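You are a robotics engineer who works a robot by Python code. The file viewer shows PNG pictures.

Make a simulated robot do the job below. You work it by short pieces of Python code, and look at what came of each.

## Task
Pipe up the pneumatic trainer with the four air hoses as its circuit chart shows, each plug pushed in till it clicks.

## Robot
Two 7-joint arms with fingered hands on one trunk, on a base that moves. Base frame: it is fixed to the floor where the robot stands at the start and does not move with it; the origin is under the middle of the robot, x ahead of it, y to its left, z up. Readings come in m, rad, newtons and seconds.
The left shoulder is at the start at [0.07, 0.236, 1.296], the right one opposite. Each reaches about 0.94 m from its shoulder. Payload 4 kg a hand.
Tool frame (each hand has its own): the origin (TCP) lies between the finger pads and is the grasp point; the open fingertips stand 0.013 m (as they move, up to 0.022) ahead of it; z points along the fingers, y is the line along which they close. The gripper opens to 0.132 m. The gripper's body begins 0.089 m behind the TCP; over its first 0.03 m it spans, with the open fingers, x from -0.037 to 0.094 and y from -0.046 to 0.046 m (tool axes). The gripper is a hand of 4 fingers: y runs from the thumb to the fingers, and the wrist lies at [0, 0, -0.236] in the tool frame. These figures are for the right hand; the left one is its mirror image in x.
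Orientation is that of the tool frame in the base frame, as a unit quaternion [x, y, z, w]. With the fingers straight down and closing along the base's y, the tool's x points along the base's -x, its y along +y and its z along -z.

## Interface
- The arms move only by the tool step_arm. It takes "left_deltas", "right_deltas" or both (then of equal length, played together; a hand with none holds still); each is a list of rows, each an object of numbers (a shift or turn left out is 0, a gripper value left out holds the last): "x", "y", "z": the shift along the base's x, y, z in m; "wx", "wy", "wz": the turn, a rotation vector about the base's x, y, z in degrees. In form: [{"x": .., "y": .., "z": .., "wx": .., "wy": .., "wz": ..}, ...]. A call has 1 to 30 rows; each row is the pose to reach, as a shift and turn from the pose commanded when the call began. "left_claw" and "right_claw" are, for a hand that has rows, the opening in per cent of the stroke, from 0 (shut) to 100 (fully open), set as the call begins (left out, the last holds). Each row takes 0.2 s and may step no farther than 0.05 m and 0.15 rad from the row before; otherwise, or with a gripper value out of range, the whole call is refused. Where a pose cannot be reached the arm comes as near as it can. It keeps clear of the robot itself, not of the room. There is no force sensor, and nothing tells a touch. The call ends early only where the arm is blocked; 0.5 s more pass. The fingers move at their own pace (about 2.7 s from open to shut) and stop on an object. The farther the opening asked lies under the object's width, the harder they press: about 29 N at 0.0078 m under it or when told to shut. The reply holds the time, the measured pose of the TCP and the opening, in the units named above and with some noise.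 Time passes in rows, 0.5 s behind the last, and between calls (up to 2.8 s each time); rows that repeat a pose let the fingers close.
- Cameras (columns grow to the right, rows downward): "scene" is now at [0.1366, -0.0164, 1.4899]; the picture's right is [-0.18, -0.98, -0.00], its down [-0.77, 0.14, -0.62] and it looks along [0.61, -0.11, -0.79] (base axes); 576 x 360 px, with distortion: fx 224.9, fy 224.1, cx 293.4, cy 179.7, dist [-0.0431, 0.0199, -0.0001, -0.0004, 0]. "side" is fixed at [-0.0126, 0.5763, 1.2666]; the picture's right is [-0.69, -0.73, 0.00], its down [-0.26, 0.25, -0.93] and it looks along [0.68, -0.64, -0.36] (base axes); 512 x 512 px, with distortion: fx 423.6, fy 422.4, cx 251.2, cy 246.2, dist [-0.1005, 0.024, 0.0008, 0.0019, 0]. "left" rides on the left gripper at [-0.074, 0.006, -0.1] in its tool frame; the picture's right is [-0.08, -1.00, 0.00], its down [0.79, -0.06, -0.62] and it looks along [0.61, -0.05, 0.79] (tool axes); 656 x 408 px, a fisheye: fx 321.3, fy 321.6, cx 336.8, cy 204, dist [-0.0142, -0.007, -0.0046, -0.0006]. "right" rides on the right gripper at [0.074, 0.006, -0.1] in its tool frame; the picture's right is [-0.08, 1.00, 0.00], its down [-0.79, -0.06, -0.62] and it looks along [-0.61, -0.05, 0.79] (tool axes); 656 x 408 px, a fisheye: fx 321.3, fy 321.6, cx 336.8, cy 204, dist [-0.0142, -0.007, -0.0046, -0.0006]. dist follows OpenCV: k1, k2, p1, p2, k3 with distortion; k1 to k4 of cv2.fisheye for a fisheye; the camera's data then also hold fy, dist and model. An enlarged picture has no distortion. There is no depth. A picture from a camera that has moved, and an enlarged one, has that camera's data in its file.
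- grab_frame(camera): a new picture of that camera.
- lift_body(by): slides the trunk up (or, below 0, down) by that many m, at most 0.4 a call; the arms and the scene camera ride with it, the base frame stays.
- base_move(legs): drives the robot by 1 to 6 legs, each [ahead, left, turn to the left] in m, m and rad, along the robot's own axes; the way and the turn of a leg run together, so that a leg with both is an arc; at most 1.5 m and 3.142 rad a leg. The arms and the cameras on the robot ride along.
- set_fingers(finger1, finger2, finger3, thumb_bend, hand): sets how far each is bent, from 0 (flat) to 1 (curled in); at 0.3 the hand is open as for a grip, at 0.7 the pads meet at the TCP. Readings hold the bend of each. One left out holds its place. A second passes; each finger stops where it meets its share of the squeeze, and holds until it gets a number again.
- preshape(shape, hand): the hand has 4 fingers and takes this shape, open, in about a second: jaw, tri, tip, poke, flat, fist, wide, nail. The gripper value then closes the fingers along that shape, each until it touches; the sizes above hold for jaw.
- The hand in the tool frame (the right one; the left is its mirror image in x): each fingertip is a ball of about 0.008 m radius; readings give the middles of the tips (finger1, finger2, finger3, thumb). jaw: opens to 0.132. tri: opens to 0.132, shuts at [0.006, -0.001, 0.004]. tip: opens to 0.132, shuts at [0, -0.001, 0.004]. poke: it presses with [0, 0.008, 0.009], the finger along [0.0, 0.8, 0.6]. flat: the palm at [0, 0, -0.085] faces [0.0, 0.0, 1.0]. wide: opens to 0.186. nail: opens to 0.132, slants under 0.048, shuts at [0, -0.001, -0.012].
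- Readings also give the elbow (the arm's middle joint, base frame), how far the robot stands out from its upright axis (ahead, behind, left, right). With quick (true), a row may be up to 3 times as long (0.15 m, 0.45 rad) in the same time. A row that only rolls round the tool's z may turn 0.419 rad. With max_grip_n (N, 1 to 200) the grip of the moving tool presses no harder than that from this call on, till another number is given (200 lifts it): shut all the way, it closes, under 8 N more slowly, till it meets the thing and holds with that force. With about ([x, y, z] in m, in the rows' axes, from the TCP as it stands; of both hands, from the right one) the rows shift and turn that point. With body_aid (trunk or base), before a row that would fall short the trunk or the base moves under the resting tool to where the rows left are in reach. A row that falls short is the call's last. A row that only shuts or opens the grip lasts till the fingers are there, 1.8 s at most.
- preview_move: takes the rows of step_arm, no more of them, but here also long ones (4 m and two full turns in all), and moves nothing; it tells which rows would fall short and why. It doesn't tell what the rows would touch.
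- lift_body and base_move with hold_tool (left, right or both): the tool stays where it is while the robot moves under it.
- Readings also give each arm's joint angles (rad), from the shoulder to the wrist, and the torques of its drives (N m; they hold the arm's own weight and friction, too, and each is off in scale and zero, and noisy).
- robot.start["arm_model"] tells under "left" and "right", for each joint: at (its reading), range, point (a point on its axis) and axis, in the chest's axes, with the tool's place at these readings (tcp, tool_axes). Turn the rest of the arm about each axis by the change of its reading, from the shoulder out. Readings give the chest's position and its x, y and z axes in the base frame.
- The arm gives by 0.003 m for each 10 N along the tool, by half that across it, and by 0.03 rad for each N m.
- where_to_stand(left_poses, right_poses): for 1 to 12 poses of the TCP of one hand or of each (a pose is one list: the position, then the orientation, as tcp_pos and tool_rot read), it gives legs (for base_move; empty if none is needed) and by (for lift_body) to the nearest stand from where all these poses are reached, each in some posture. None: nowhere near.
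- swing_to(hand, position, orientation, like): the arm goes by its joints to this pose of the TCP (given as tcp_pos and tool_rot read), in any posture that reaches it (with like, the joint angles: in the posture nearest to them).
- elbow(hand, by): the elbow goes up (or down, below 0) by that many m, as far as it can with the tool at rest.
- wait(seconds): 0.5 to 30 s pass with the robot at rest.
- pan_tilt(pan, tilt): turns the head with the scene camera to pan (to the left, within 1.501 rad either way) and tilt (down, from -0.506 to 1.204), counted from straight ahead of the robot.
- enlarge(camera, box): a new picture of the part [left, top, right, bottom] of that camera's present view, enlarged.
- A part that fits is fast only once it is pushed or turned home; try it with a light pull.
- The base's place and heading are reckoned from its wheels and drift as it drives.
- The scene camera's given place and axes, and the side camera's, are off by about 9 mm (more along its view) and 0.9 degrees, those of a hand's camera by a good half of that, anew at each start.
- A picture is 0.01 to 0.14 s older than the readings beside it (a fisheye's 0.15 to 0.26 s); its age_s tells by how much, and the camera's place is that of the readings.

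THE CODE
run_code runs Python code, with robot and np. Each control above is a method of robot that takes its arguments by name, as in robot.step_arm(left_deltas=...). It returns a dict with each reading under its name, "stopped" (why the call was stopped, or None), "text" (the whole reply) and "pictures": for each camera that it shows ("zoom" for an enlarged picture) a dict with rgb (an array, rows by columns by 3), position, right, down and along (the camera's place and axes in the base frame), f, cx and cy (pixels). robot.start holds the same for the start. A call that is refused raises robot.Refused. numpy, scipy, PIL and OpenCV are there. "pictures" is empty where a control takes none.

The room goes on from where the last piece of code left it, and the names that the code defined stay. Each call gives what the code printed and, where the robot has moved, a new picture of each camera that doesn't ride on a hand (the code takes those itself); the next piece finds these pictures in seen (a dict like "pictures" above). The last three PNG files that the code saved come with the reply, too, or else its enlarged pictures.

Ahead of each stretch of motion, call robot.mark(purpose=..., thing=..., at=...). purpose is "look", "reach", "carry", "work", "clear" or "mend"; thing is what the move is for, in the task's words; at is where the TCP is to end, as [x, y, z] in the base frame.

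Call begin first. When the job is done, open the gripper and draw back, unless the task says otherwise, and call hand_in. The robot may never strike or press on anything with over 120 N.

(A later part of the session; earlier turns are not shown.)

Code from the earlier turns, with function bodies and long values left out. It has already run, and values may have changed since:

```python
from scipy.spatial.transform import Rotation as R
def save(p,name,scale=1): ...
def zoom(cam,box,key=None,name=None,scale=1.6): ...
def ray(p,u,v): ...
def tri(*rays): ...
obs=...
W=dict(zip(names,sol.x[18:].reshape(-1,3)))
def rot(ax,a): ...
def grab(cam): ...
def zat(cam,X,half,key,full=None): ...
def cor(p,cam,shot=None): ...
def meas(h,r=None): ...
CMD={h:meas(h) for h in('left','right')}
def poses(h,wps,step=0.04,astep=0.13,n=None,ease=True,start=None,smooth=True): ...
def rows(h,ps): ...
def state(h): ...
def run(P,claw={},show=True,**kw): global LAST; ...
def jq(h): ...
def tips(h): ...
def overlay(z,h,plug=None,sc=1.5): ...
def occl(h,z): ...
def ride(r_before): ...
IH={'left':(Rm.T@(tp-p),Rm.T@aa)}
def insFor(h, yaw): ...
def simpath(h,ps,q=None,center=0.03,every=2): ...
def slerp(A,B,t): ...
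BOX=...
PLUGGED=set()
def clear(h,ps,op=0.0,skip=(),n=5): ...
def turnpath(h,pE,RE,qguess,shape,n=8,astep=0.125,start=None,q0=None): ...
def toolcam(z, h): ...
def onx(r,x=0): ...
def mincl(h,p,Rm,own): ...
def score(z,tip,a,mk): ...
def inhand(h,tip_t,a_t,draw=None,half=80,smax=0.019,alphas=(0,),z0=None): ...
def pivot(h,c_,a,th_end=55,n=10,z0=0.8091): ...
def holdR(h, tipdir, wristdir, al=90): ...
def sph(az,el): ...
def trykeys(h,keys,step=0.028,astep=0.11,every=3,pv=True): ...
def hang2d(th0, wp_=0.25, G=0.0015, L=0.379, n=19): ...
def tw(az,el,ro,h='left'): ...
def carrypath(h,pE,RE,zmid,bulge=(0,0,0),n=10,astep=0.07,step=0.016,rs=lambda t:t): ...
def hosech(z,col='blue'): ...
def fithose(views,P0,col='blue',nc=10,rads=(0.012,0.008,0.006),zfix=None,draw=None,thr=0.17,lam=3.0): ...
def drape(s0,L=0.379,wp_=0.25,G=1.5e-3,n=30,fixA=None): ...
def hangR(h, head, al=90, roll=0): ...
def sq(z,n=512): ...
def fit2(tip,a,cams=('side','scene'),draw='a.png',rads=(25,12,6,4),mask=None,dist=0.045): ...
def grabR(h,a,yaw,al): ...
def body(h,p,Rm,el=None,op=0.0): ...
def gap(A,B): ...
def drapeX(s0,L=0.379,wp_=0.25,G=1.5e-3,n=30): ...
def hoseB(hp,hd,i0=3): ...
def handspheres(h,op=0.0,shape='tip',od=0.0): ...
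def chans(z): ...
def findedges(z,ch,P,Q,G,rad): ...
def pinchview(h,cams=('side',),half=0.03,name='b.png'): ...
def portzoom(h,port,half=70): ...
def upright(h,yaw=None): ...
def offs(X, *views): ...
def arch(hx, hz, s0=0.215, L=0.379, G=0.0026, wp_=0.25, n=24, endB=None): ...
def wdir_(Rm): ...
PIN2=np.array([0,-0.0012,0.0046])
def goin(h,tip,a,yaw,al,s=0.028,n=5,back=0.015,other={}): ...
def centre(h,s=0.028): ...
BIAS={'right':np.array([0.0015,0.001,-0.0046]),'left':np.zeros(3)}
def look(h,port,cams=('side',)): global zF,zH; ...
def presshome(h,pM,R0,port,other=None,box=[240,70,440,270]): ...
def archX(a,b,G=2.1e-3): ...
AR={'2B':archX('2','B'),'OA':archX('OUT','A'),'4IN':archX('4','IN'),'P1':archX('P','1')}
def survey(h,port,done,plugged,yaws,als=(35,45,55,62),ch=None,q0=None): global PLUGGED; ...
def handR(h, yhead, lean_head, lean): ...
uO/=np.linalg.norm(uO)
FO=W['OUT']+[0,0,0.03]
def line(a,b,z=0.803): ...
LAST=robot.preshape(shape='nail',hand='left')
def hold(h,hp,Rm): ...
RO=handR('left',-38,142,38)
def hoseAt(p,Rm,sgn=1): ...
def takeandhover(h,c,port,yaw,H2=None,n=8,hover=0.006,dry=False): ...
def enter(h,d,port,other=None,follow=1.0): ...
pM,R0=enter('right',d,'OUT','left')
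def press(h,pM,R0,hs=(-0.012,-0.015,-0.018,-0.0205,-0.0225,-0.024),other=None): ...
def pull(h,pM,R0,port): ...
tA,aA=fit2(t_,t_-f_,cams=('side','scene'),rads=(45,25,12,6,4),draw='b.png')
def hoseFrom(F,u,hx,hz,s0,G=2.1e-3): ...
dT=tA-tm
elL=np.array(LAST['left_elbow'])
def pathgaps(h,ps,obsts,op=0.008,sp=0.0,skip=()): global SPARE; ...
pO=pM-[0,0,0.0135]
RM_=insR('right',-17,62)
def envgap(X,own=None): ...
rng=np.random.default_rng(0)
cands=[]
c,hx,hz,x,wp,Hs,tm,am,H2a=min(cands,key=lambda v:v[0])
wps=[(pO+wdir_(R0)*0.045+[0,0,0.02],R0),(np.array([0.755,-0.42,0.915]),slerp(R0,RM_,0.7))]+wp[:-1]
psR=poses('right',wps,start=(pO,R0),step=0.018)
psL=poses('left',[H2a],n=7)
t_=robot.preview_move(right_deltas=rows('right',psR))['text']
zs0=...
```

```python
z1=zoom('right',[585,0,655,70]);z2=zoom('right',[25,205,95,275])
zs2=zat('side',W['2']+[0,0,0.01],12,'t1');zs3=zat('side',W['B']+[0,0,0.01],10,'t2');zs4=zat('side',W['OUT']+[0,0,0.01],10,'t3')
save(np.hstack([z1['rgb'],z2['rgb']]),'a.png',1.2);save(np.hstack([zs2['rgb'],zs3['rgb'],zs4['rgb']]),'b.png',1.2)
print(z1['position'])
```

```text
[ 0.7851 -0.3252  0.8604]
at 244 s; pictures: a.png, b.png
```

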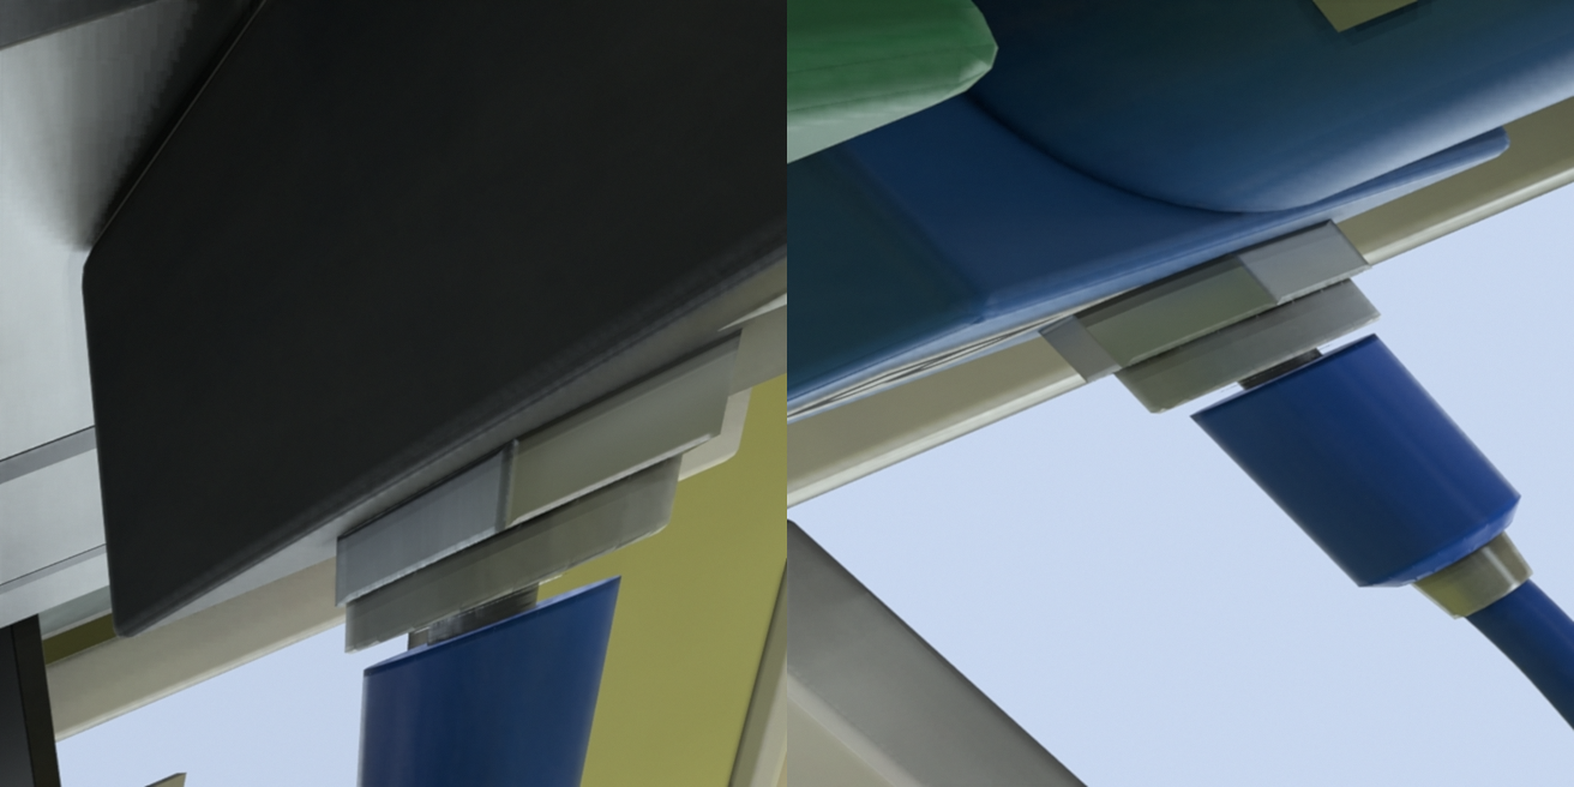

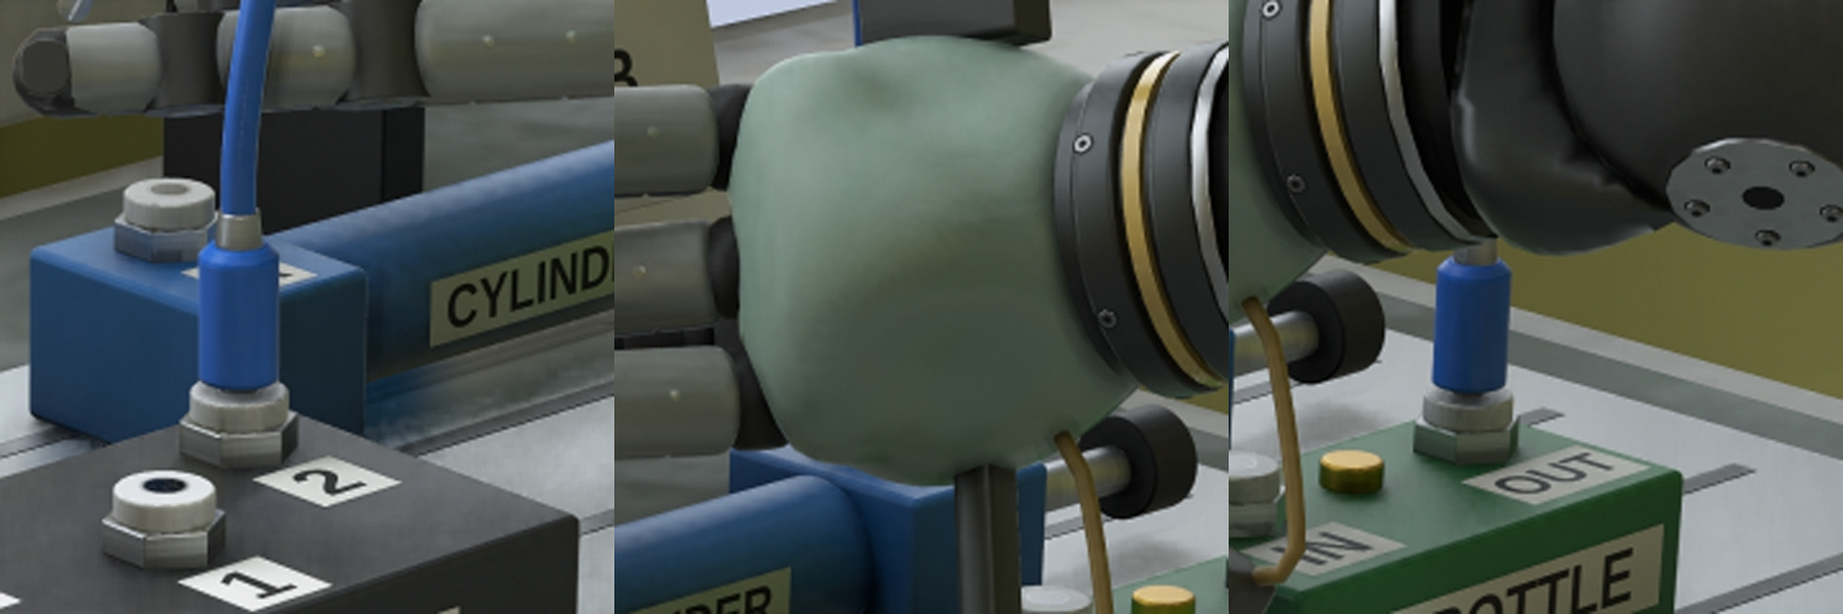

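```python
fr_=cor(grab('right'),'right');frb=dict(fr_);frb['position']=fr_['position']-BIAS['right']
t_,e=tri(ray(zs0,152/1.6,518/1.6),ray(frb,545/1.5,227/1.5));print(t_,e)
o,dd=ray(frb,563/1.5,359/1.5);ss=np.linspace(0.1,0.25,600);cand=o+np.outer(ss,dd);f_=cand[np.argmin(np.abs(np.linalg.norm(cand-t_,axis=1)-0.0443)+ (cand-t_+am*0.0443).dot(dd)**2*10)];print(f_,(t_-f_)/0.0443)
tB,aB=fit2(t_+BIAS['right'],am,cams=('right',),rads=(25,12,6,4),dist=0.04,draw='b.png')
```

```text
[ 0.9352 -0.2891  0.8929] [0.0005665917608079609, 0.0005665917608079126]
[ 0.9202 -0.302   0.9336] [ 0.3397  0.2911 -0.9188]
tip [ 0.9352 -0.2891  0.8887] axis [ 0.2847  0.3035 -0.9093] res 0.09
at 244 s; pictures: b.png
```

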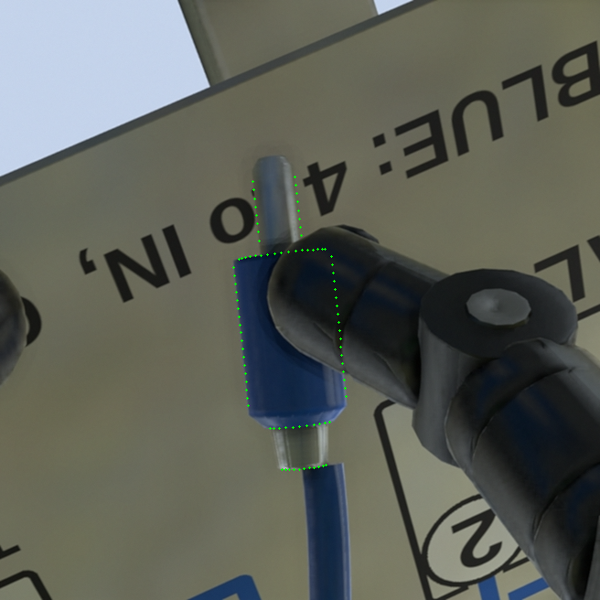

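```python
def pinOut(h,al,o): sx=1 if h=='right' else -1;a=np.radians(al);return np.array([0,-0.0008,0.0046])+o*np.array([-sx*np.cos(a),0,np.sin(a)])
for yaw in (-20,-14,-9):
    RG_=grabR('right',aB,yaw,59);pG_=tB-aB*0.028-RG_@pinOut('right',59,0.002)
    ps=poses('right',[(pG_+wdir_(RG_)*0.016-[0,0,0.006],RG_),(pG_,RG_)],n=6);print(yaw)
    pathgaps('right',ps,{'arch':AR['2B'],'H2':body('left',*CMD['left'],elL),'plug':np.c_[tB-np.outer(np.linspace(0.003,0.04,6),aB),np.full(6,0.007)]})
```

```text
-20
arch [12, 11, 8, 5, 6, 9]
H2 [34, 36, 38, 38, 31, 27]
plug [10, 10, 11, 12, 8, 7]
right clear: [('port2', 7, 'f1', 3), ('thr', 13, 'cam', 2), ('board', 16, 'cam', 3), ('portIN', 20, 'palm', 1), ('cyl', 28, 'th', 0)]
-14
arch [11, 8, 5, 2, 6, 7]
H2 [33, 35, 37, 38, 31, 28]
plug [9, 10, 11, 12, 8, 7]
right clear: [('port2', 12, 'f1', 1), ('thr', 19, 'cam', 0), ('board', 20, 'cam', 3), ('portIN', 23, 'palm', 0), ('cyl', 29, 'th', 0)]
-9
arch [11, 8, 5, 2, 4, 7]
H2 [33, 36, 38, 39, 32, 29]
plug [9, 10, 10, 12, 8, 7]
right clear: [('port2', 13, 'f1', 2), ('thr', 21, 'cam', 0), ('board', 22, 'cam', 2), ('portIN', 24, 'palm', 0), ('valve', 26, 'cam', 5)]
at 244 s; pictures: none, as the robot has not moved
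```

```python
RG_=grabR('right',aB,-17,59);pG_=tB-aB*0.028-RG_@pinOut('right',59,0.002)
run({'right':poses('right',[(pG_+wdir_(RG_)*0.015-[0,0,0.008],RG_),(pG_,RG_)],n=6)})
p_,R_=meas('right');IH['right']=inhand('right',R_.T@(tB-p_),R_.T@aB,draw='a.png',smax=1)
tt,at=IH['right'];c_=tt-at*0.028-pinOut('right',59,0.002);print(c_*1e3)
pinchview('right',('side',),half=0.04,name='b.png')
```

```text
right tcp [ 0.9212 -0.2989  0.9146] err mm [ 0.3 -0.2  0.2] rot err [0.25 0.17 0.05] w 0.0283 
  q [0.429, 0.377, -0.991, 0.967, 0.394, 0.169, -0.565] elbow [0.4148, -0.4879, 1.1453] 
  tq [15.82, 3.35, 4.85, 7.22, 1.31, 0.58, -0.07] chest [0.2004, -0.1513, 1.4395]
right tip(tool) [ 0.0229 -0.001   0.0203] axis [ 0.8559 -0.017   0.5168] alpha 58.9 pinch s 0.0277 off [-0.0008 -0.0002  0.0013] 0.0016 gap 0.0463 score 27.0 | base [ 0.9351 -0.2895  0.889 ] [ 0.2886  0.2922 -0.9118]
[-0.023   0.2573 -0.4565]
at 246 s; pictures: scene, side, a.png, b.png
```

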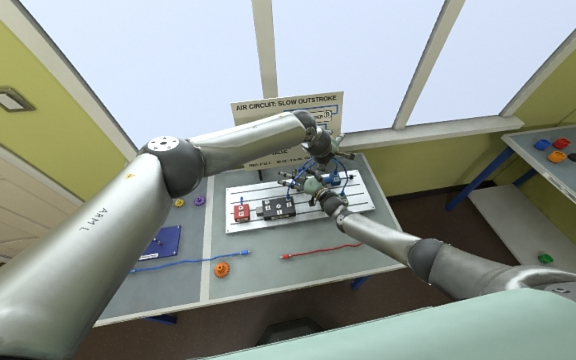

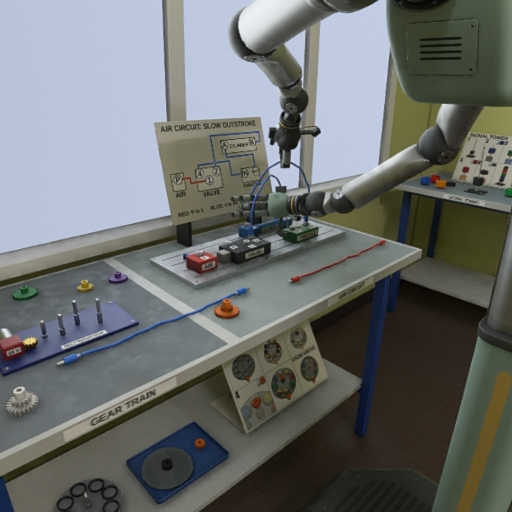

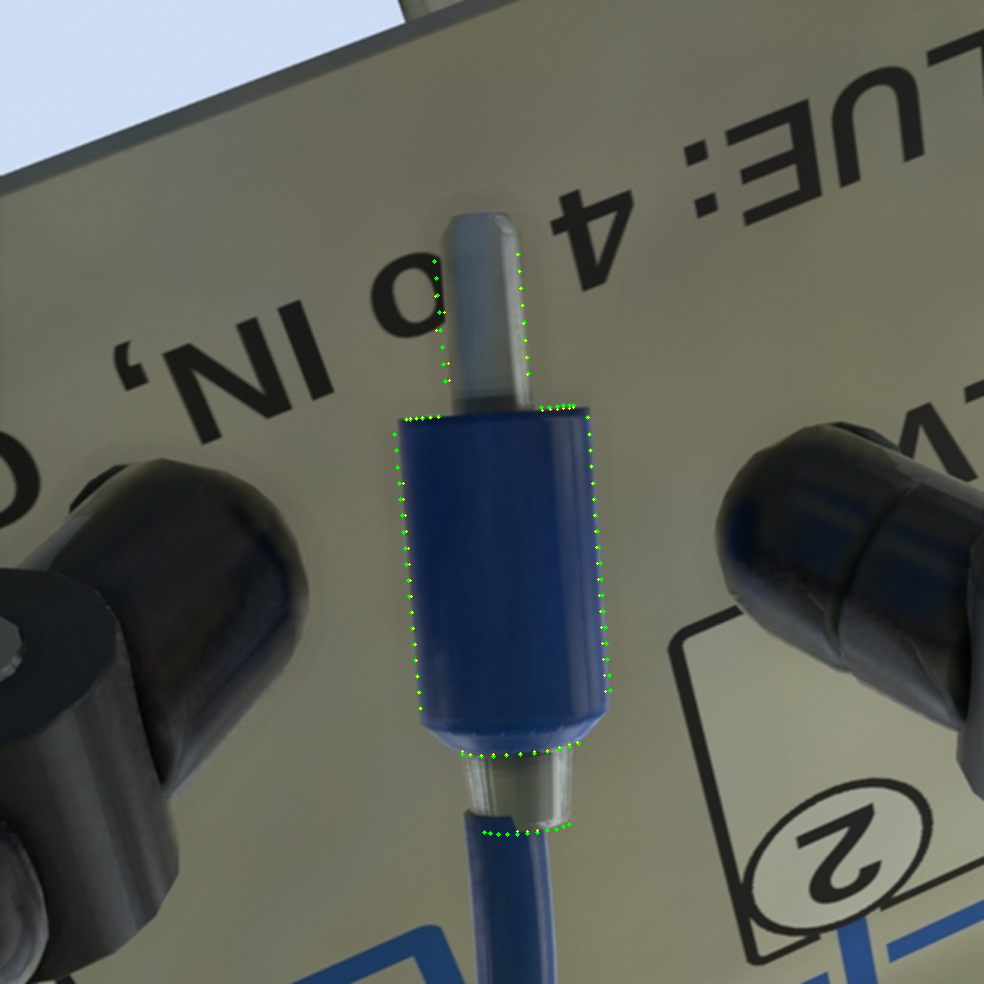

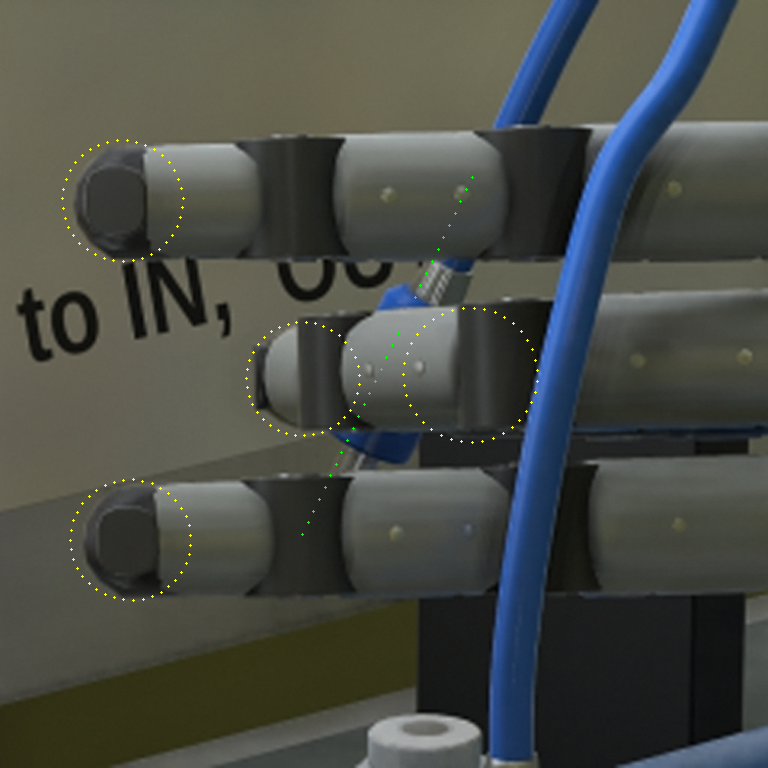

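```python
ims=[]
for i in range(4):
    z=zoom('right',[275,120,395,270],'ih');r_=inhand('right',*IH['right'],smax=1,z0=z,alphas=(0,-4,4));ims.append(z['rgb'][:,130:530])
save(np.hstack(ims),'a.png');print(z['rgb'].shape)
```

```text
right tip(tool) [ 0.0206 -0.0009  0.0233] axis [ 0.8272 -0.0048  0.5618] alpha 55.8 pinch s 0.0275 off [-0.0022 -0.0004  0.0032] 0.0038 gap 0.0463 score 59.0 | base [ 0.9384 -0.2888  0.8907] [ 0.3337  0.3135 -0.889 ]
right tip(tool) [ 0.0207 -0.0009  0.0232] axis [ 0.8288 -0.0043  0.5596] alpha 56.0 pinch s 0.0275 off [-0.0021 -0.0004  0.0031] 0.0038 gap 0.0463 score 59.0 | base [ 0.9383 -0.2888  0.8907] [ 0.331   0.3135 -0.89  ]
right tip(tool) [ 0.0207 -0.0009  0.0232] axis [ 0.8284 -0.0044  0.5601] alpha 55.9 pinch s 0.0275 off [-0.0021 -0.0004  0.0032] 0.0038 gap 0.0463 score 59.0 | base [ 0.9383 -0.2888  0.8907] [ 0.3316  0.3135 -0.8898]
right tip(tool) [ 0.0206 -0.0009  0.0233] axis [ 0.8269 -0.0048  0.5623] alpha 55.8 pinch s 0.0275 off [-0.0022 -0.0004  0.0032] 0.0038 gap 0.0463 score 59.0 | base [ 0.9384 -0.2888  0.8907] [ 0.3342  0.3136 -0.8888]
(656, 656, 3)
at 246 s; pictures: a.png
```

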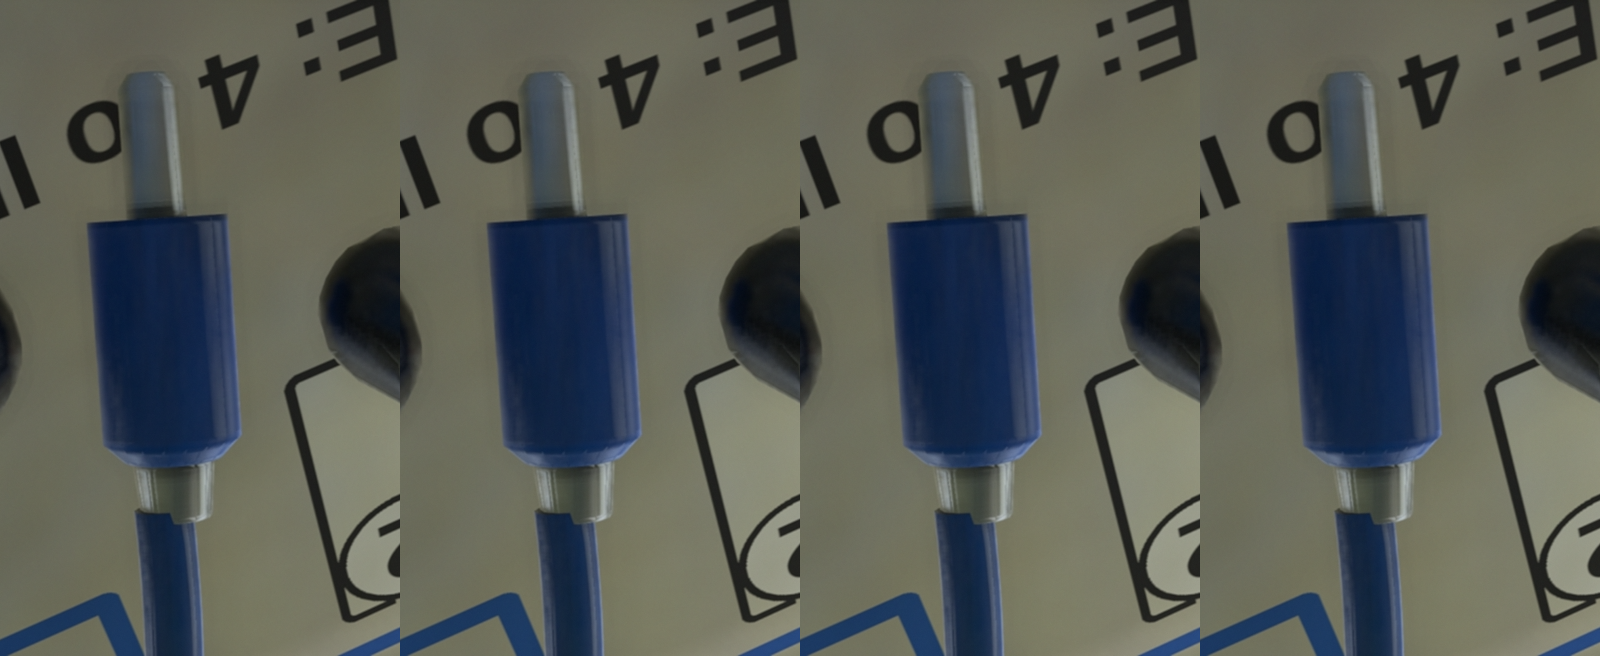

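```python
LAST=robot.wait(seconds=5.0)
z=zoom('right',[275,120,395,270],'ih');IH['right']=inhand('right',*r_,smax=1,z0=z,alphas=(0,-4,4),draw='a.png')
tt,at=IH['right'];c_=tt-at*0.028-pinOut('right',57,0.002);print(c_*1e3)
pinchview('right',('side',),half=0.04,name='b.png')
```

```text
right tip(tool) [ 0.0207 -0.001   0.0232] axis [ 0.8287 -0.0057  0.5596] alpha 56.0 pinch s 0.0276 off [-0.0021 -0.0005  0.0031] 0.0038 gap 0.0463 score 64.0 | base [ 0.9384 -0.2892  0.8908] [ 0.3328  0.3115 -0.8901]
[-1.3802 -0.0206  1.2574]
at 251 s; pictures: scene, side, a.png, b.png
```

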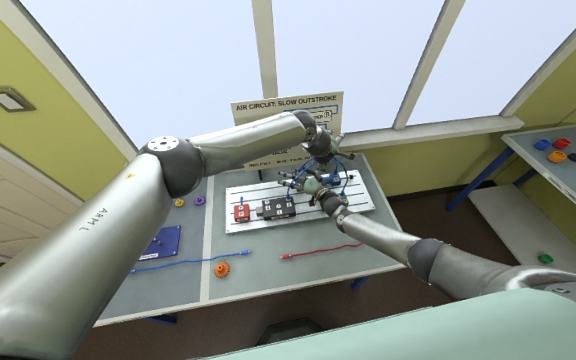

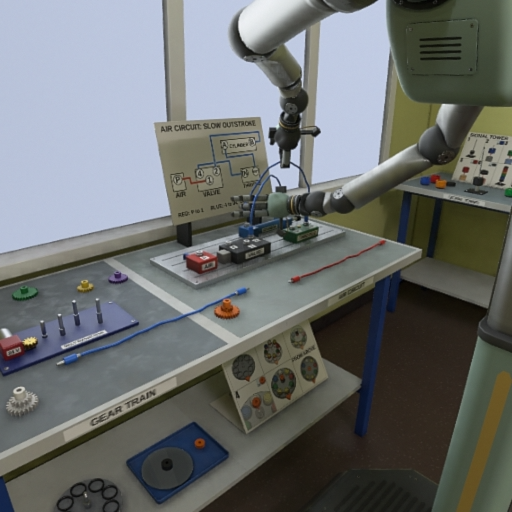

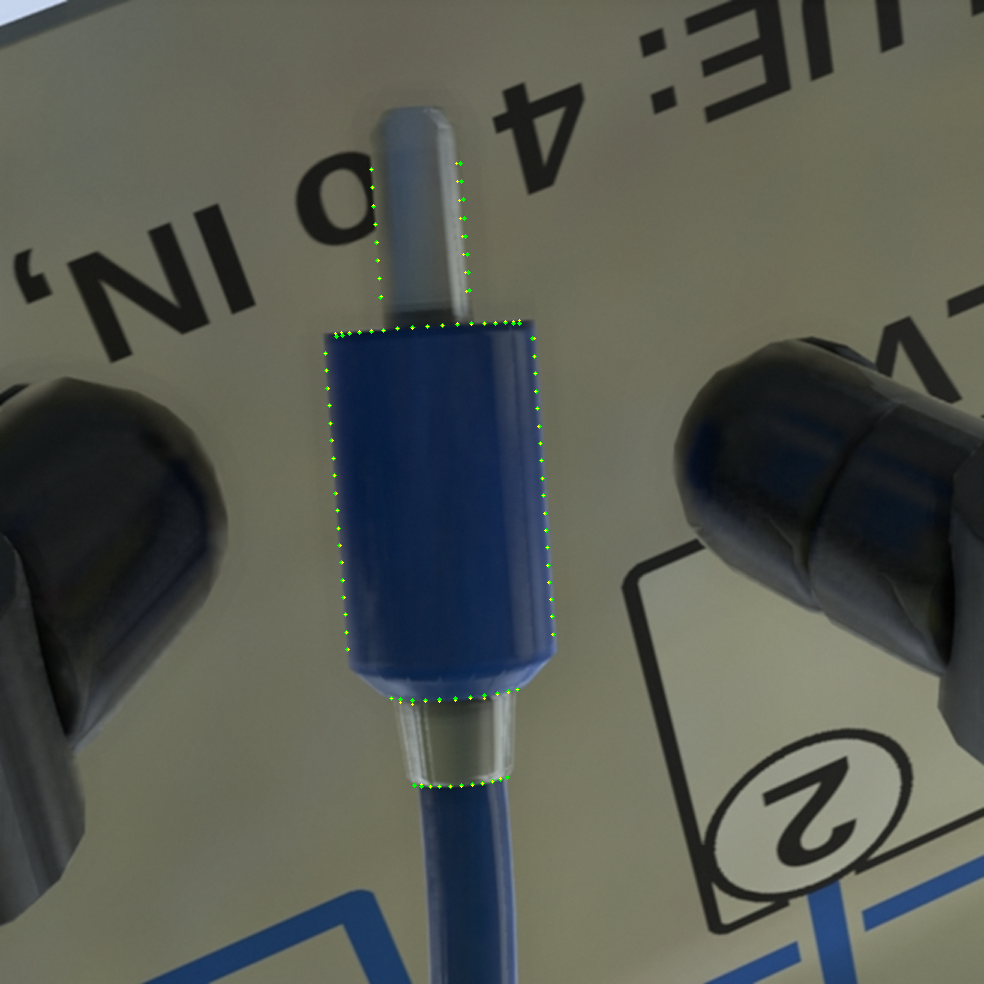

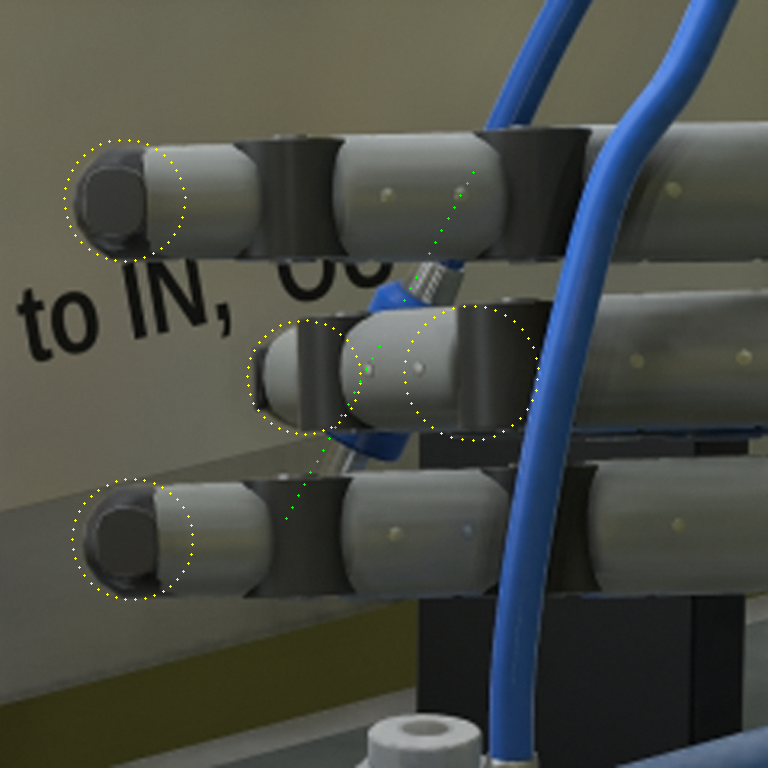

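```python
p0,R0=CMD['right'];c_=np.array([-0.56,0,0.83])*0.0013;pc_=p0+R0@c_
run({'right':[(pc_,R0)]*5},{'right':0});tips('right')
IH['right']=inhand('right',IH['right'][0]-c_,IH['right'][1],draw='a.png',alphas=(0,4,-4))
```

```text
right tcp [ 0.9215 -0.2979  0.9149] err mm [-0.6  0.6  0. ] rot err [ 0.13 -0.03  0.21] w 0.0087 
  q [0.431, 0.375, -0.991, 0.965, 0.393, 0.169, -0.565] elbow [0.4186, -0.489, 1.1451] 
  tq [15.59, 2.43, 4.27, 6.71, 1.43, 0.68, -0.14] chest [0.2002, -0.1514, 1.4395]
tool [[0.0232, 0.0959, -0.008], [-0.0003, 0.0112, 0.005], [-0.0223, 0.096, -0.0072], [0.0, -0.0134, 0.0023]] [0.08, 0.68, 0.08, 0.67]
base [[0.8811, -0.2075, 0.9154], [0.923, -0.2859, 0.9169], [0.8922, -0.2145, 0.959], [0.9275, -0.3096, 0.9115]]
right tip(tool) [ 0.0224 -0.0014  0.0209] axis [ 0.8416 -0.0265  0.5394] alpha 57.3 pinch s 0.0281 off [-0.0013  0.0004  0.002 ] 0.0024 gap 0.0246 score 41.0 | base [ 0.9362 -0.2888  0.8896] [ 0.318   0.2874 -0.9035]
at 252 s; pictures: scene, side, a.png
```

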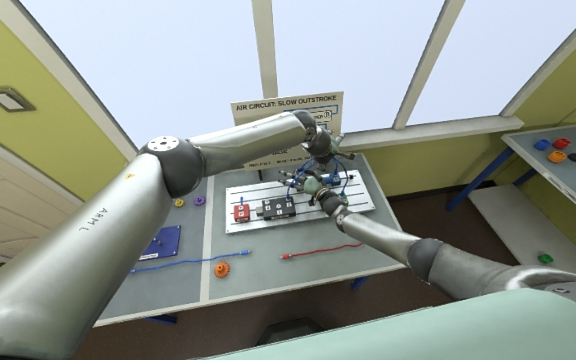

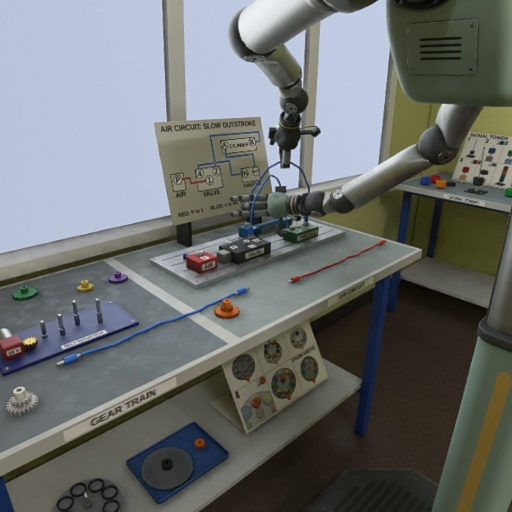

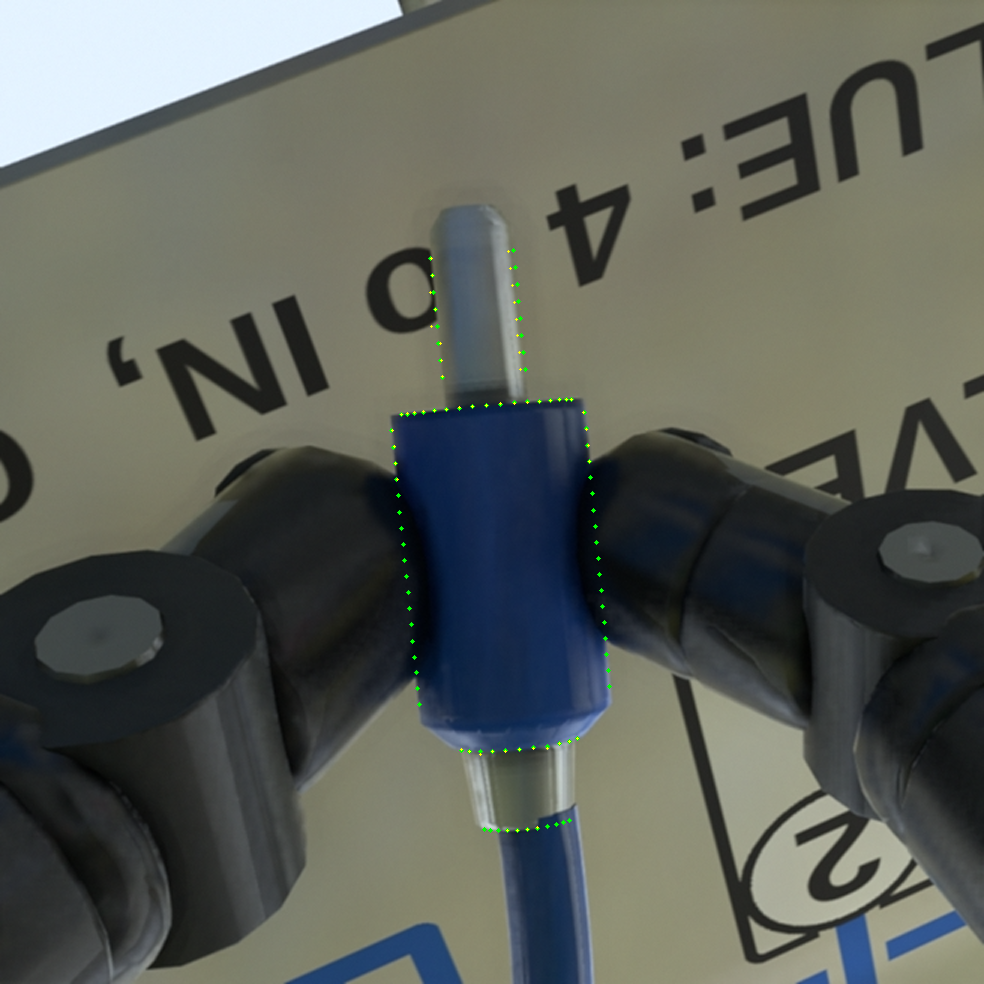

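```python
RI=upright('right',-17);pI=W['A']+BIAS['right']+[0,0,0.006]-RI@IH['right'][0]
H2b=hold('left',FO+uO*0.114+[0,0,0.158],RO)
psR=poses('right',[(pI+[0.002,-0.004,0.006],slerp(CMD['right'][1],RI,0.7)),(pI,RI)],n=9);psL=poses('left',[H2b],n=9)
pathgaps('right',psR,{'arch':AR['2B']},op=0,sp=1.3);print([int(gap(body('right',*a),body('left',*b))*1e3) for a,b in zip(psR,psL)],int(gap(body('left',*H2b),AR['2B'])*1e3))
robot.mark(purpose='carry',thing='second blue hose, plug for port A',at=[float(v) for v in pI])
run({'right':psR+[psR[-1]],'left':psL});tips('right')
look('right','A',('side',))
p_,R_=meas('right');dp=W['A']+BIAS['right']-p_-R_@IH['right'][0];print('predicted port-tip',dp*1e3)
```

```text
arch [13, 14, 14, 15, 15, 15, 13, 7, 4]
right clear: [('port2', 9, 'f1', 8), ('thr', 20, 'cam', 4), ('portA', 20, 'th', 8), ('board', 25, 'cam', 0), ('portIN', 26, 'cam', 5)]
[24, 20, 15, 11, 8, 4, 1, -1, -2] 12
right tcp [ 0.9112 -0.2973  0.8947] err mm [-0.5 -0.2  0.8] rot err [ 0.11 -0.14 -0.26] w 0.0086 
  q [0.534, 0.499, -1.063, 1.204, 0.058, -0.328, -0.632] elbow [0.4393, -0.5258, 1.1762] 
  tq [15.95, 3.71, 6.86, 7.07, 1.13, 0.52, -0.16] chest [0.2008, -0.1502, 1.4428]
left tcp [ 0.8715 -0.3586  1.0469] err mm [-0.4  1.9 -0.5] rot err [ 0.14 -0.03 -0.18] w 0.0 
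  q [1.365, -0.131, -1.749, 0.986, -0.703, -0.354, 1.887] elbow [0.5999, 0.0097, 1.3672] 
  tq [20.93, -3.12, 7.99, 0.73, 1.25, -0.33, 0.01] chest [0.2008, -0.1502, 1.4428]
tool [[0.0222, 0.0796, 0.0034], [-0.0003, 0.0112, 0.005], [-0.0223, 0.0774, 0.0042], [0.0, -0.0134, 0.0023]] [0.24, 0.68, 0.26, 0.67]
base [[0.8794, -0.2232, 0.8764], [0.9121, -0.2853, 0.8926], [0.9039, -0.2192, 0.9134], [0.9169, -0.3095, 0.8931]]
right tip(tool) [ 0.022  -0.0013  0.0209] axis [ 0.8282 -0.0431  0.5587] alpha 56.0 pinch s 0.0279 off [-0.0011  0.001   0.0016] 0.002 gap 0.0246 score 37.0 | base [ 0.9169 -0.2961  0.8649] [ 0.0297 -0.0072 -0.9995]
predicted port-tip [ 0.3266 -0.0117 -7.0579]
at 256 s; pictures: scene, side, a.png, b.png
```

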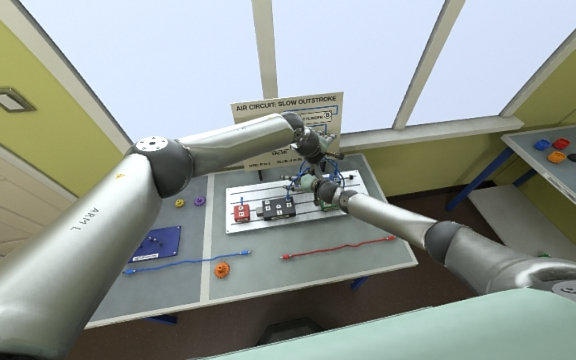

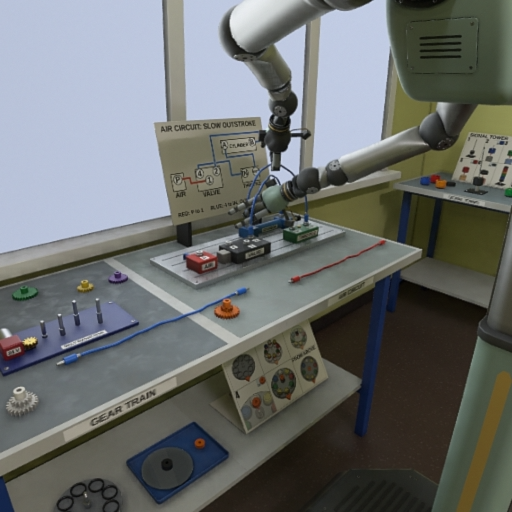

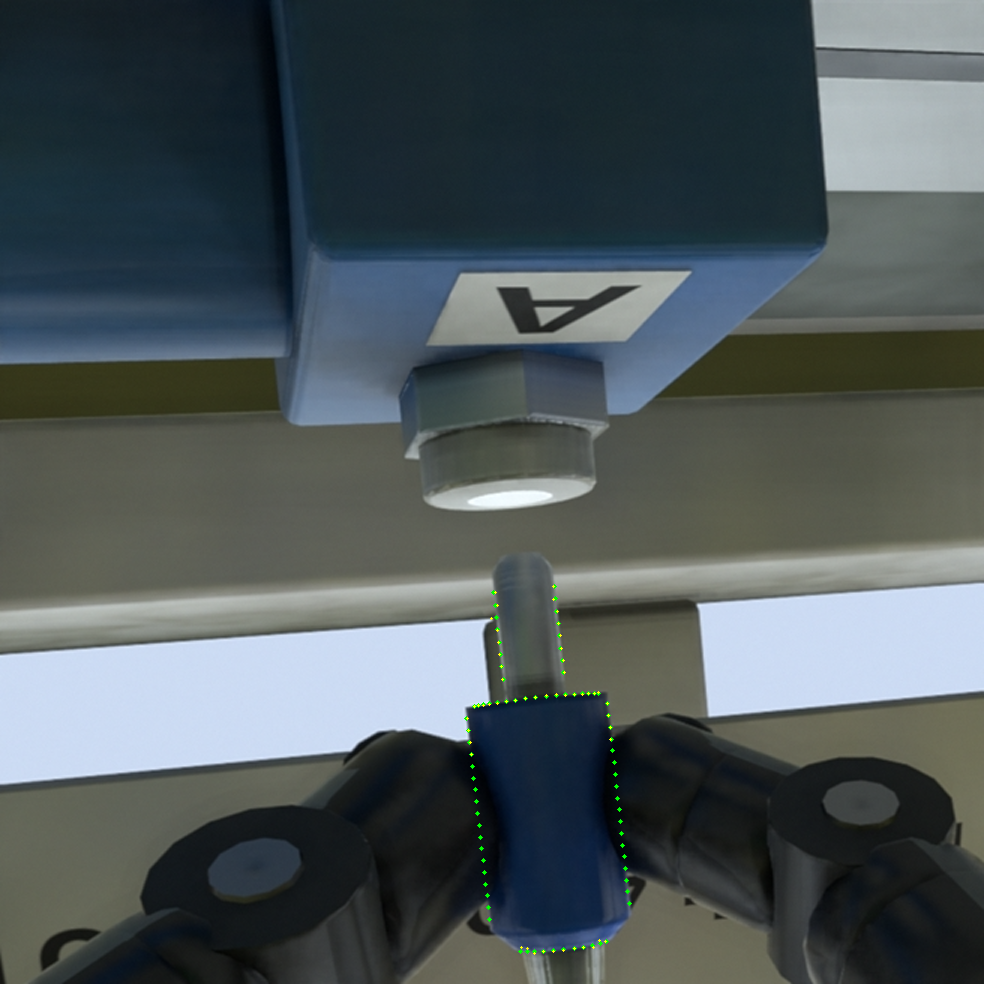

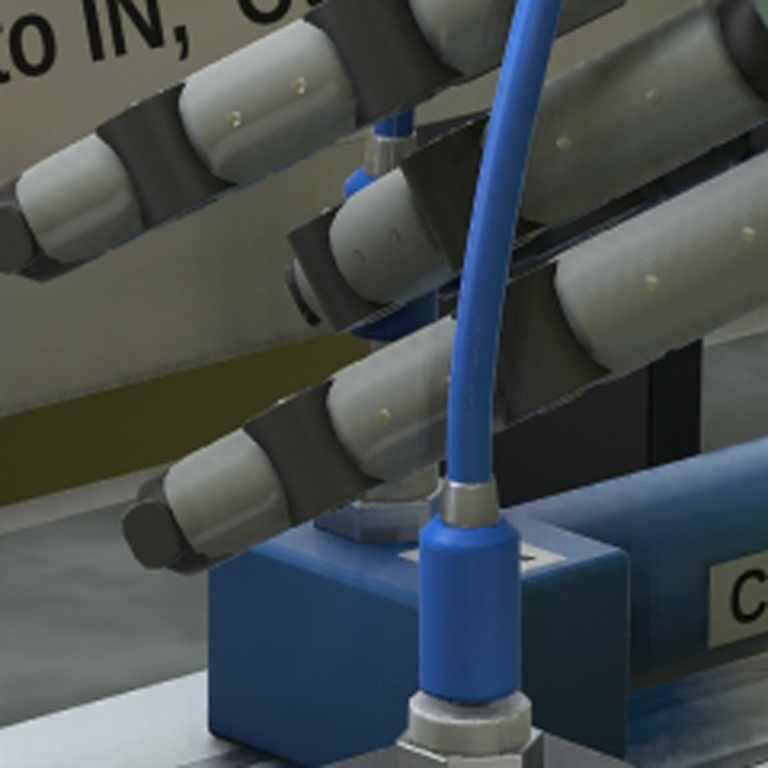

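```python
d=np.array([0.0007,-0.0003,-0.0063]);p0,R0=CMD['right'];pM=p0+d
robot.mark(purpose='work',thing='second blue hose, plug into port A',at=[float(v) for v in pM-[0,0,0.014]])
hs=[0.004,0.001,-0.001,-0.003,-0.005,-0.007]
run({'right':[(pM+[0,0,h_],R0) for h_ in hs]+[(pM+[0,0,-0.007],R0)],'left':poses('left',[hold('left',FO+uO*0.122+[0,0,0.150],RO)],n=6)})
GB=[290,115,380,205];GZ=[zoom('right',GB)]
IH['right']=inhand('right',*IH['right'],draw='a.png')
```

```text
right tcp [ 0.9126 -0.2976  0.8823] err mm [ 0.2 -0.2  1.7] rot err [ 0.2  -0.33 -0.38] w 0.0086 
  q [0.536, 0.473, -1.07, 1.143, 0.073, -0.291, -0.639] elbow [0.4412, -0.5171, 1.1741] 
  tq [14.43, 2.26, 4.72, 5.5, 0.49, 0.09, -0.16] chest [0.1995, -0.1514, 1.4428]
left tcp [ 0.8765 -0.3546  1.0388] err mm [-0.3 -0.4 -0.6] rot err [ 0.14 -0.03 -0.18] w 0.0 
  q [1.353, -0.126, -1.756, 0.969, -0.684, -0.342, 1.866] elbow [0.5955, 0.0118, 1.3633] 
  tq [21.24, -2.98, 7.69, 0.26, 1.23, -0.21, -0.02] chest [0.1995, -0.1514, 1.4428]
right tip(tool) [ 0.022  -0.0013  0.0206] axis [ 0.8335 -0.046   0.5506] alpha 56.6 pinch s 0.0277 off [-0.001   0.0011  0.0017] 0.002 gap 0.0246 score 41.5 | base [ 0.9181 -0.2964  0.8527] [ 0.0245 -0.0114 -0.9996]
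at 258 s; pictures: scene, side, a.png
```

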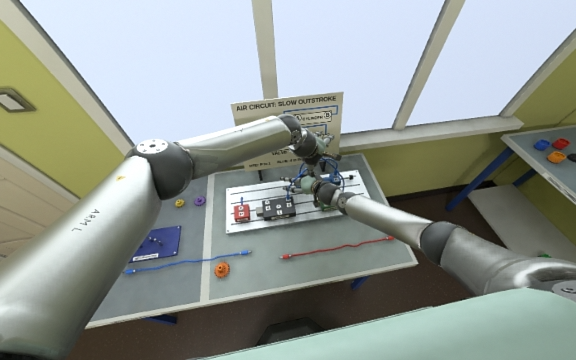

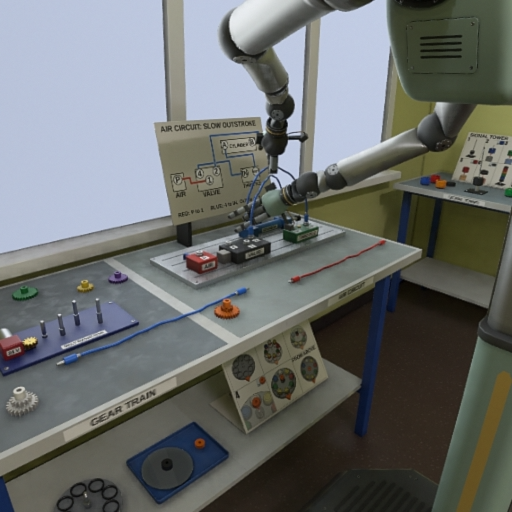

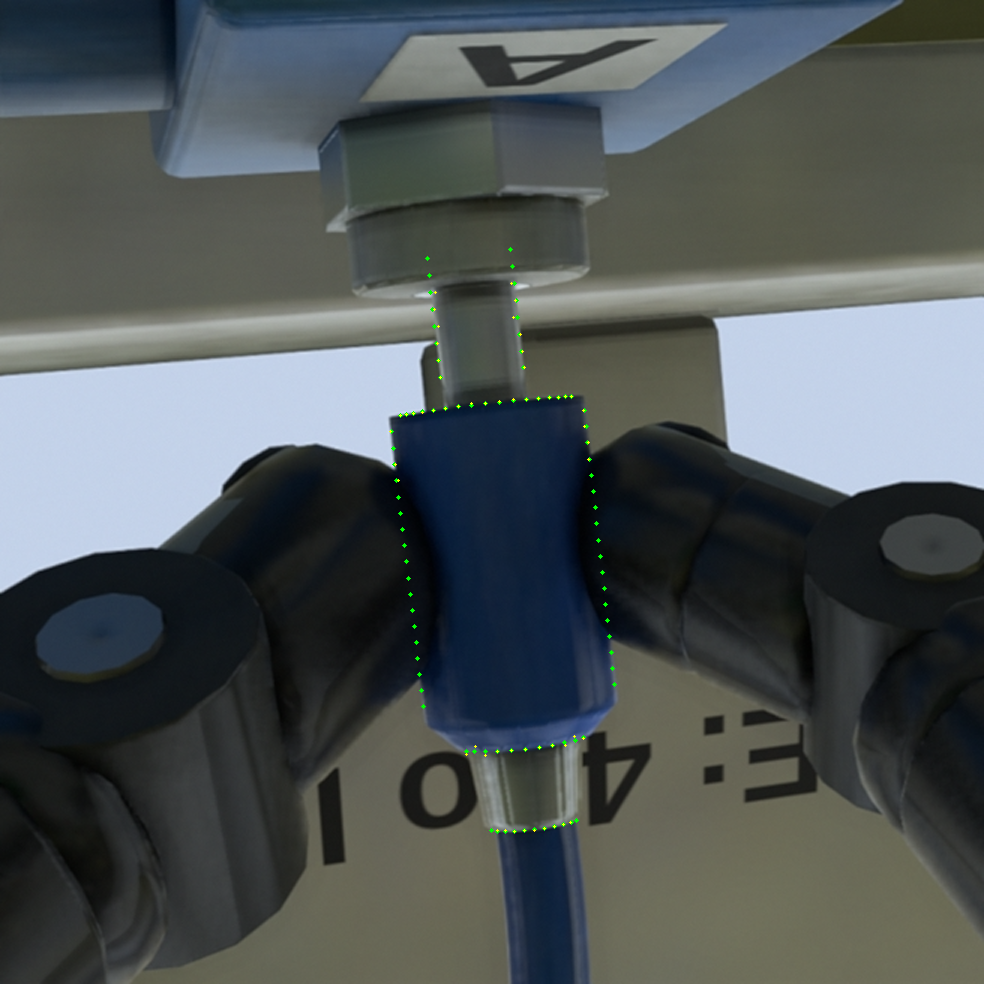

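```python
hs=(-0.010,-0.013,-0.016,-0.019,-0.0215,-0.024,-0.024)
pl,Rl=CMD['left'];psL=[(pl,Rl)]*3+poses('left',[(pl+[0,0,0.05],Rl)],n=4)
run({'right':[(pM+[0,0,h_],R0) for h_ in hs],'left':psL},{'left':13})
GB=[290,135,380,225];GZ=[zoom('right',GB)]
def strip(GZ): save(np.hstack([z['rgb'][130:430,130:530] for z in GZ]),'a.png',1.2)
strip(GZ)
```

```text
right tcp [ 0.9146 -0.2968  0.8736] err mm [ 2.2  0.6 10. ] rot err [ 0.33 -0.63 -0.06] w 0.0088 
  q [0.546, 0.457, -1.093, 1.094, 0.086, -0.253, -0.628] elbow [0.4445, -0.511, 1.1725] 
  tq [6.71, 3.65, 0.12, 2.34, -1.98, -1.22, -0.18] chest [0.1977, -0.1511, 1.4406]
left tcp [ 0.8768 -0.3549  1.0894] err mm [ 0.  -0.7 -0. ] rot err [ 0.01 -0.09 -0.15] w 0.0164 
  q [1.438, -0.106, -1.714, 1.035, -0.777, -0.332, 1.93] elbow [0.6033, 0.0167, 1.3916] 
  tq [20.93, -2.09, 7.86, 0.25, 1.18, -0.24, -0.05] chest [0.1977, -0.1511, 1.4406]
at 261 s; pictures: scene, side, a.png
```

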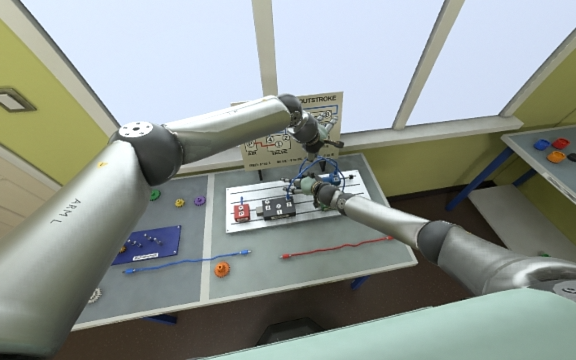

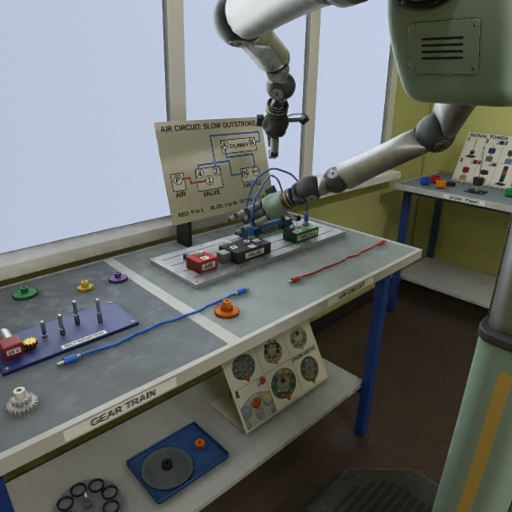

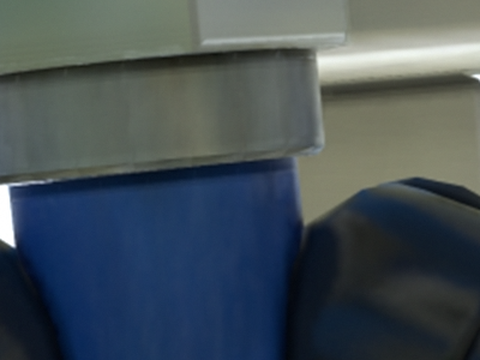

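```python
GB=[275,130,375,230];GZ=[zoom('right',GB)]
robot.mark(purpose='work',thing='light pull on the plug in port A',at=[float(v) for v in pM-[0,0,0.0095]])
run({'right':[(pM+[0,0,h_],R0) for h_ in (-0.018,-0.013,-0.0105,-0.0095)]});GZ.append(zoom('right',GB))
LAST=robot.wait(seconds=2.0);state('right');GZ.append(zoom('right',GB))
def strip(GZ): save(np.hstack([z['rgb'][60:420,130:560] for z in GZ]),'a.png',1.1)
strip(GZ)
```

```text
right tcp [ 0.9119 -0.2973  0.8751] err mm [-0.5  0.1 -3. ] rot err [0.02 0.36 0.25] w 0.0087 
  q [0.545, 0.476, -1.089, 1.136, 0.066, -0.286, -0.625] elbow [0.443, -0.5217, 1.1734] 
  tq [18.49, 3.99, 7.12, 8.34, 2.36, 0.94, -0.23] chest [0.2025, -0.1508, 1.4406]
right tcp [ 0.9116 -0.2972  0.8752] err mm [-0.8  0.2 -2.9] rot err [0.02 0.36 0.25] w 0.0085 
  q [0.545, 0.476, -1.089, 1.134, 0.066, -0.284, -0.625] elbow [0.443, -0.5217, 1.1734] 
  tq [19.04, 4.1, 7.35, 8.08, 2.17, 0.82, -0.17] chest [0.2022, -0.1508, 1.4407]
at 264 s; pictures: scene, side, a.png
```

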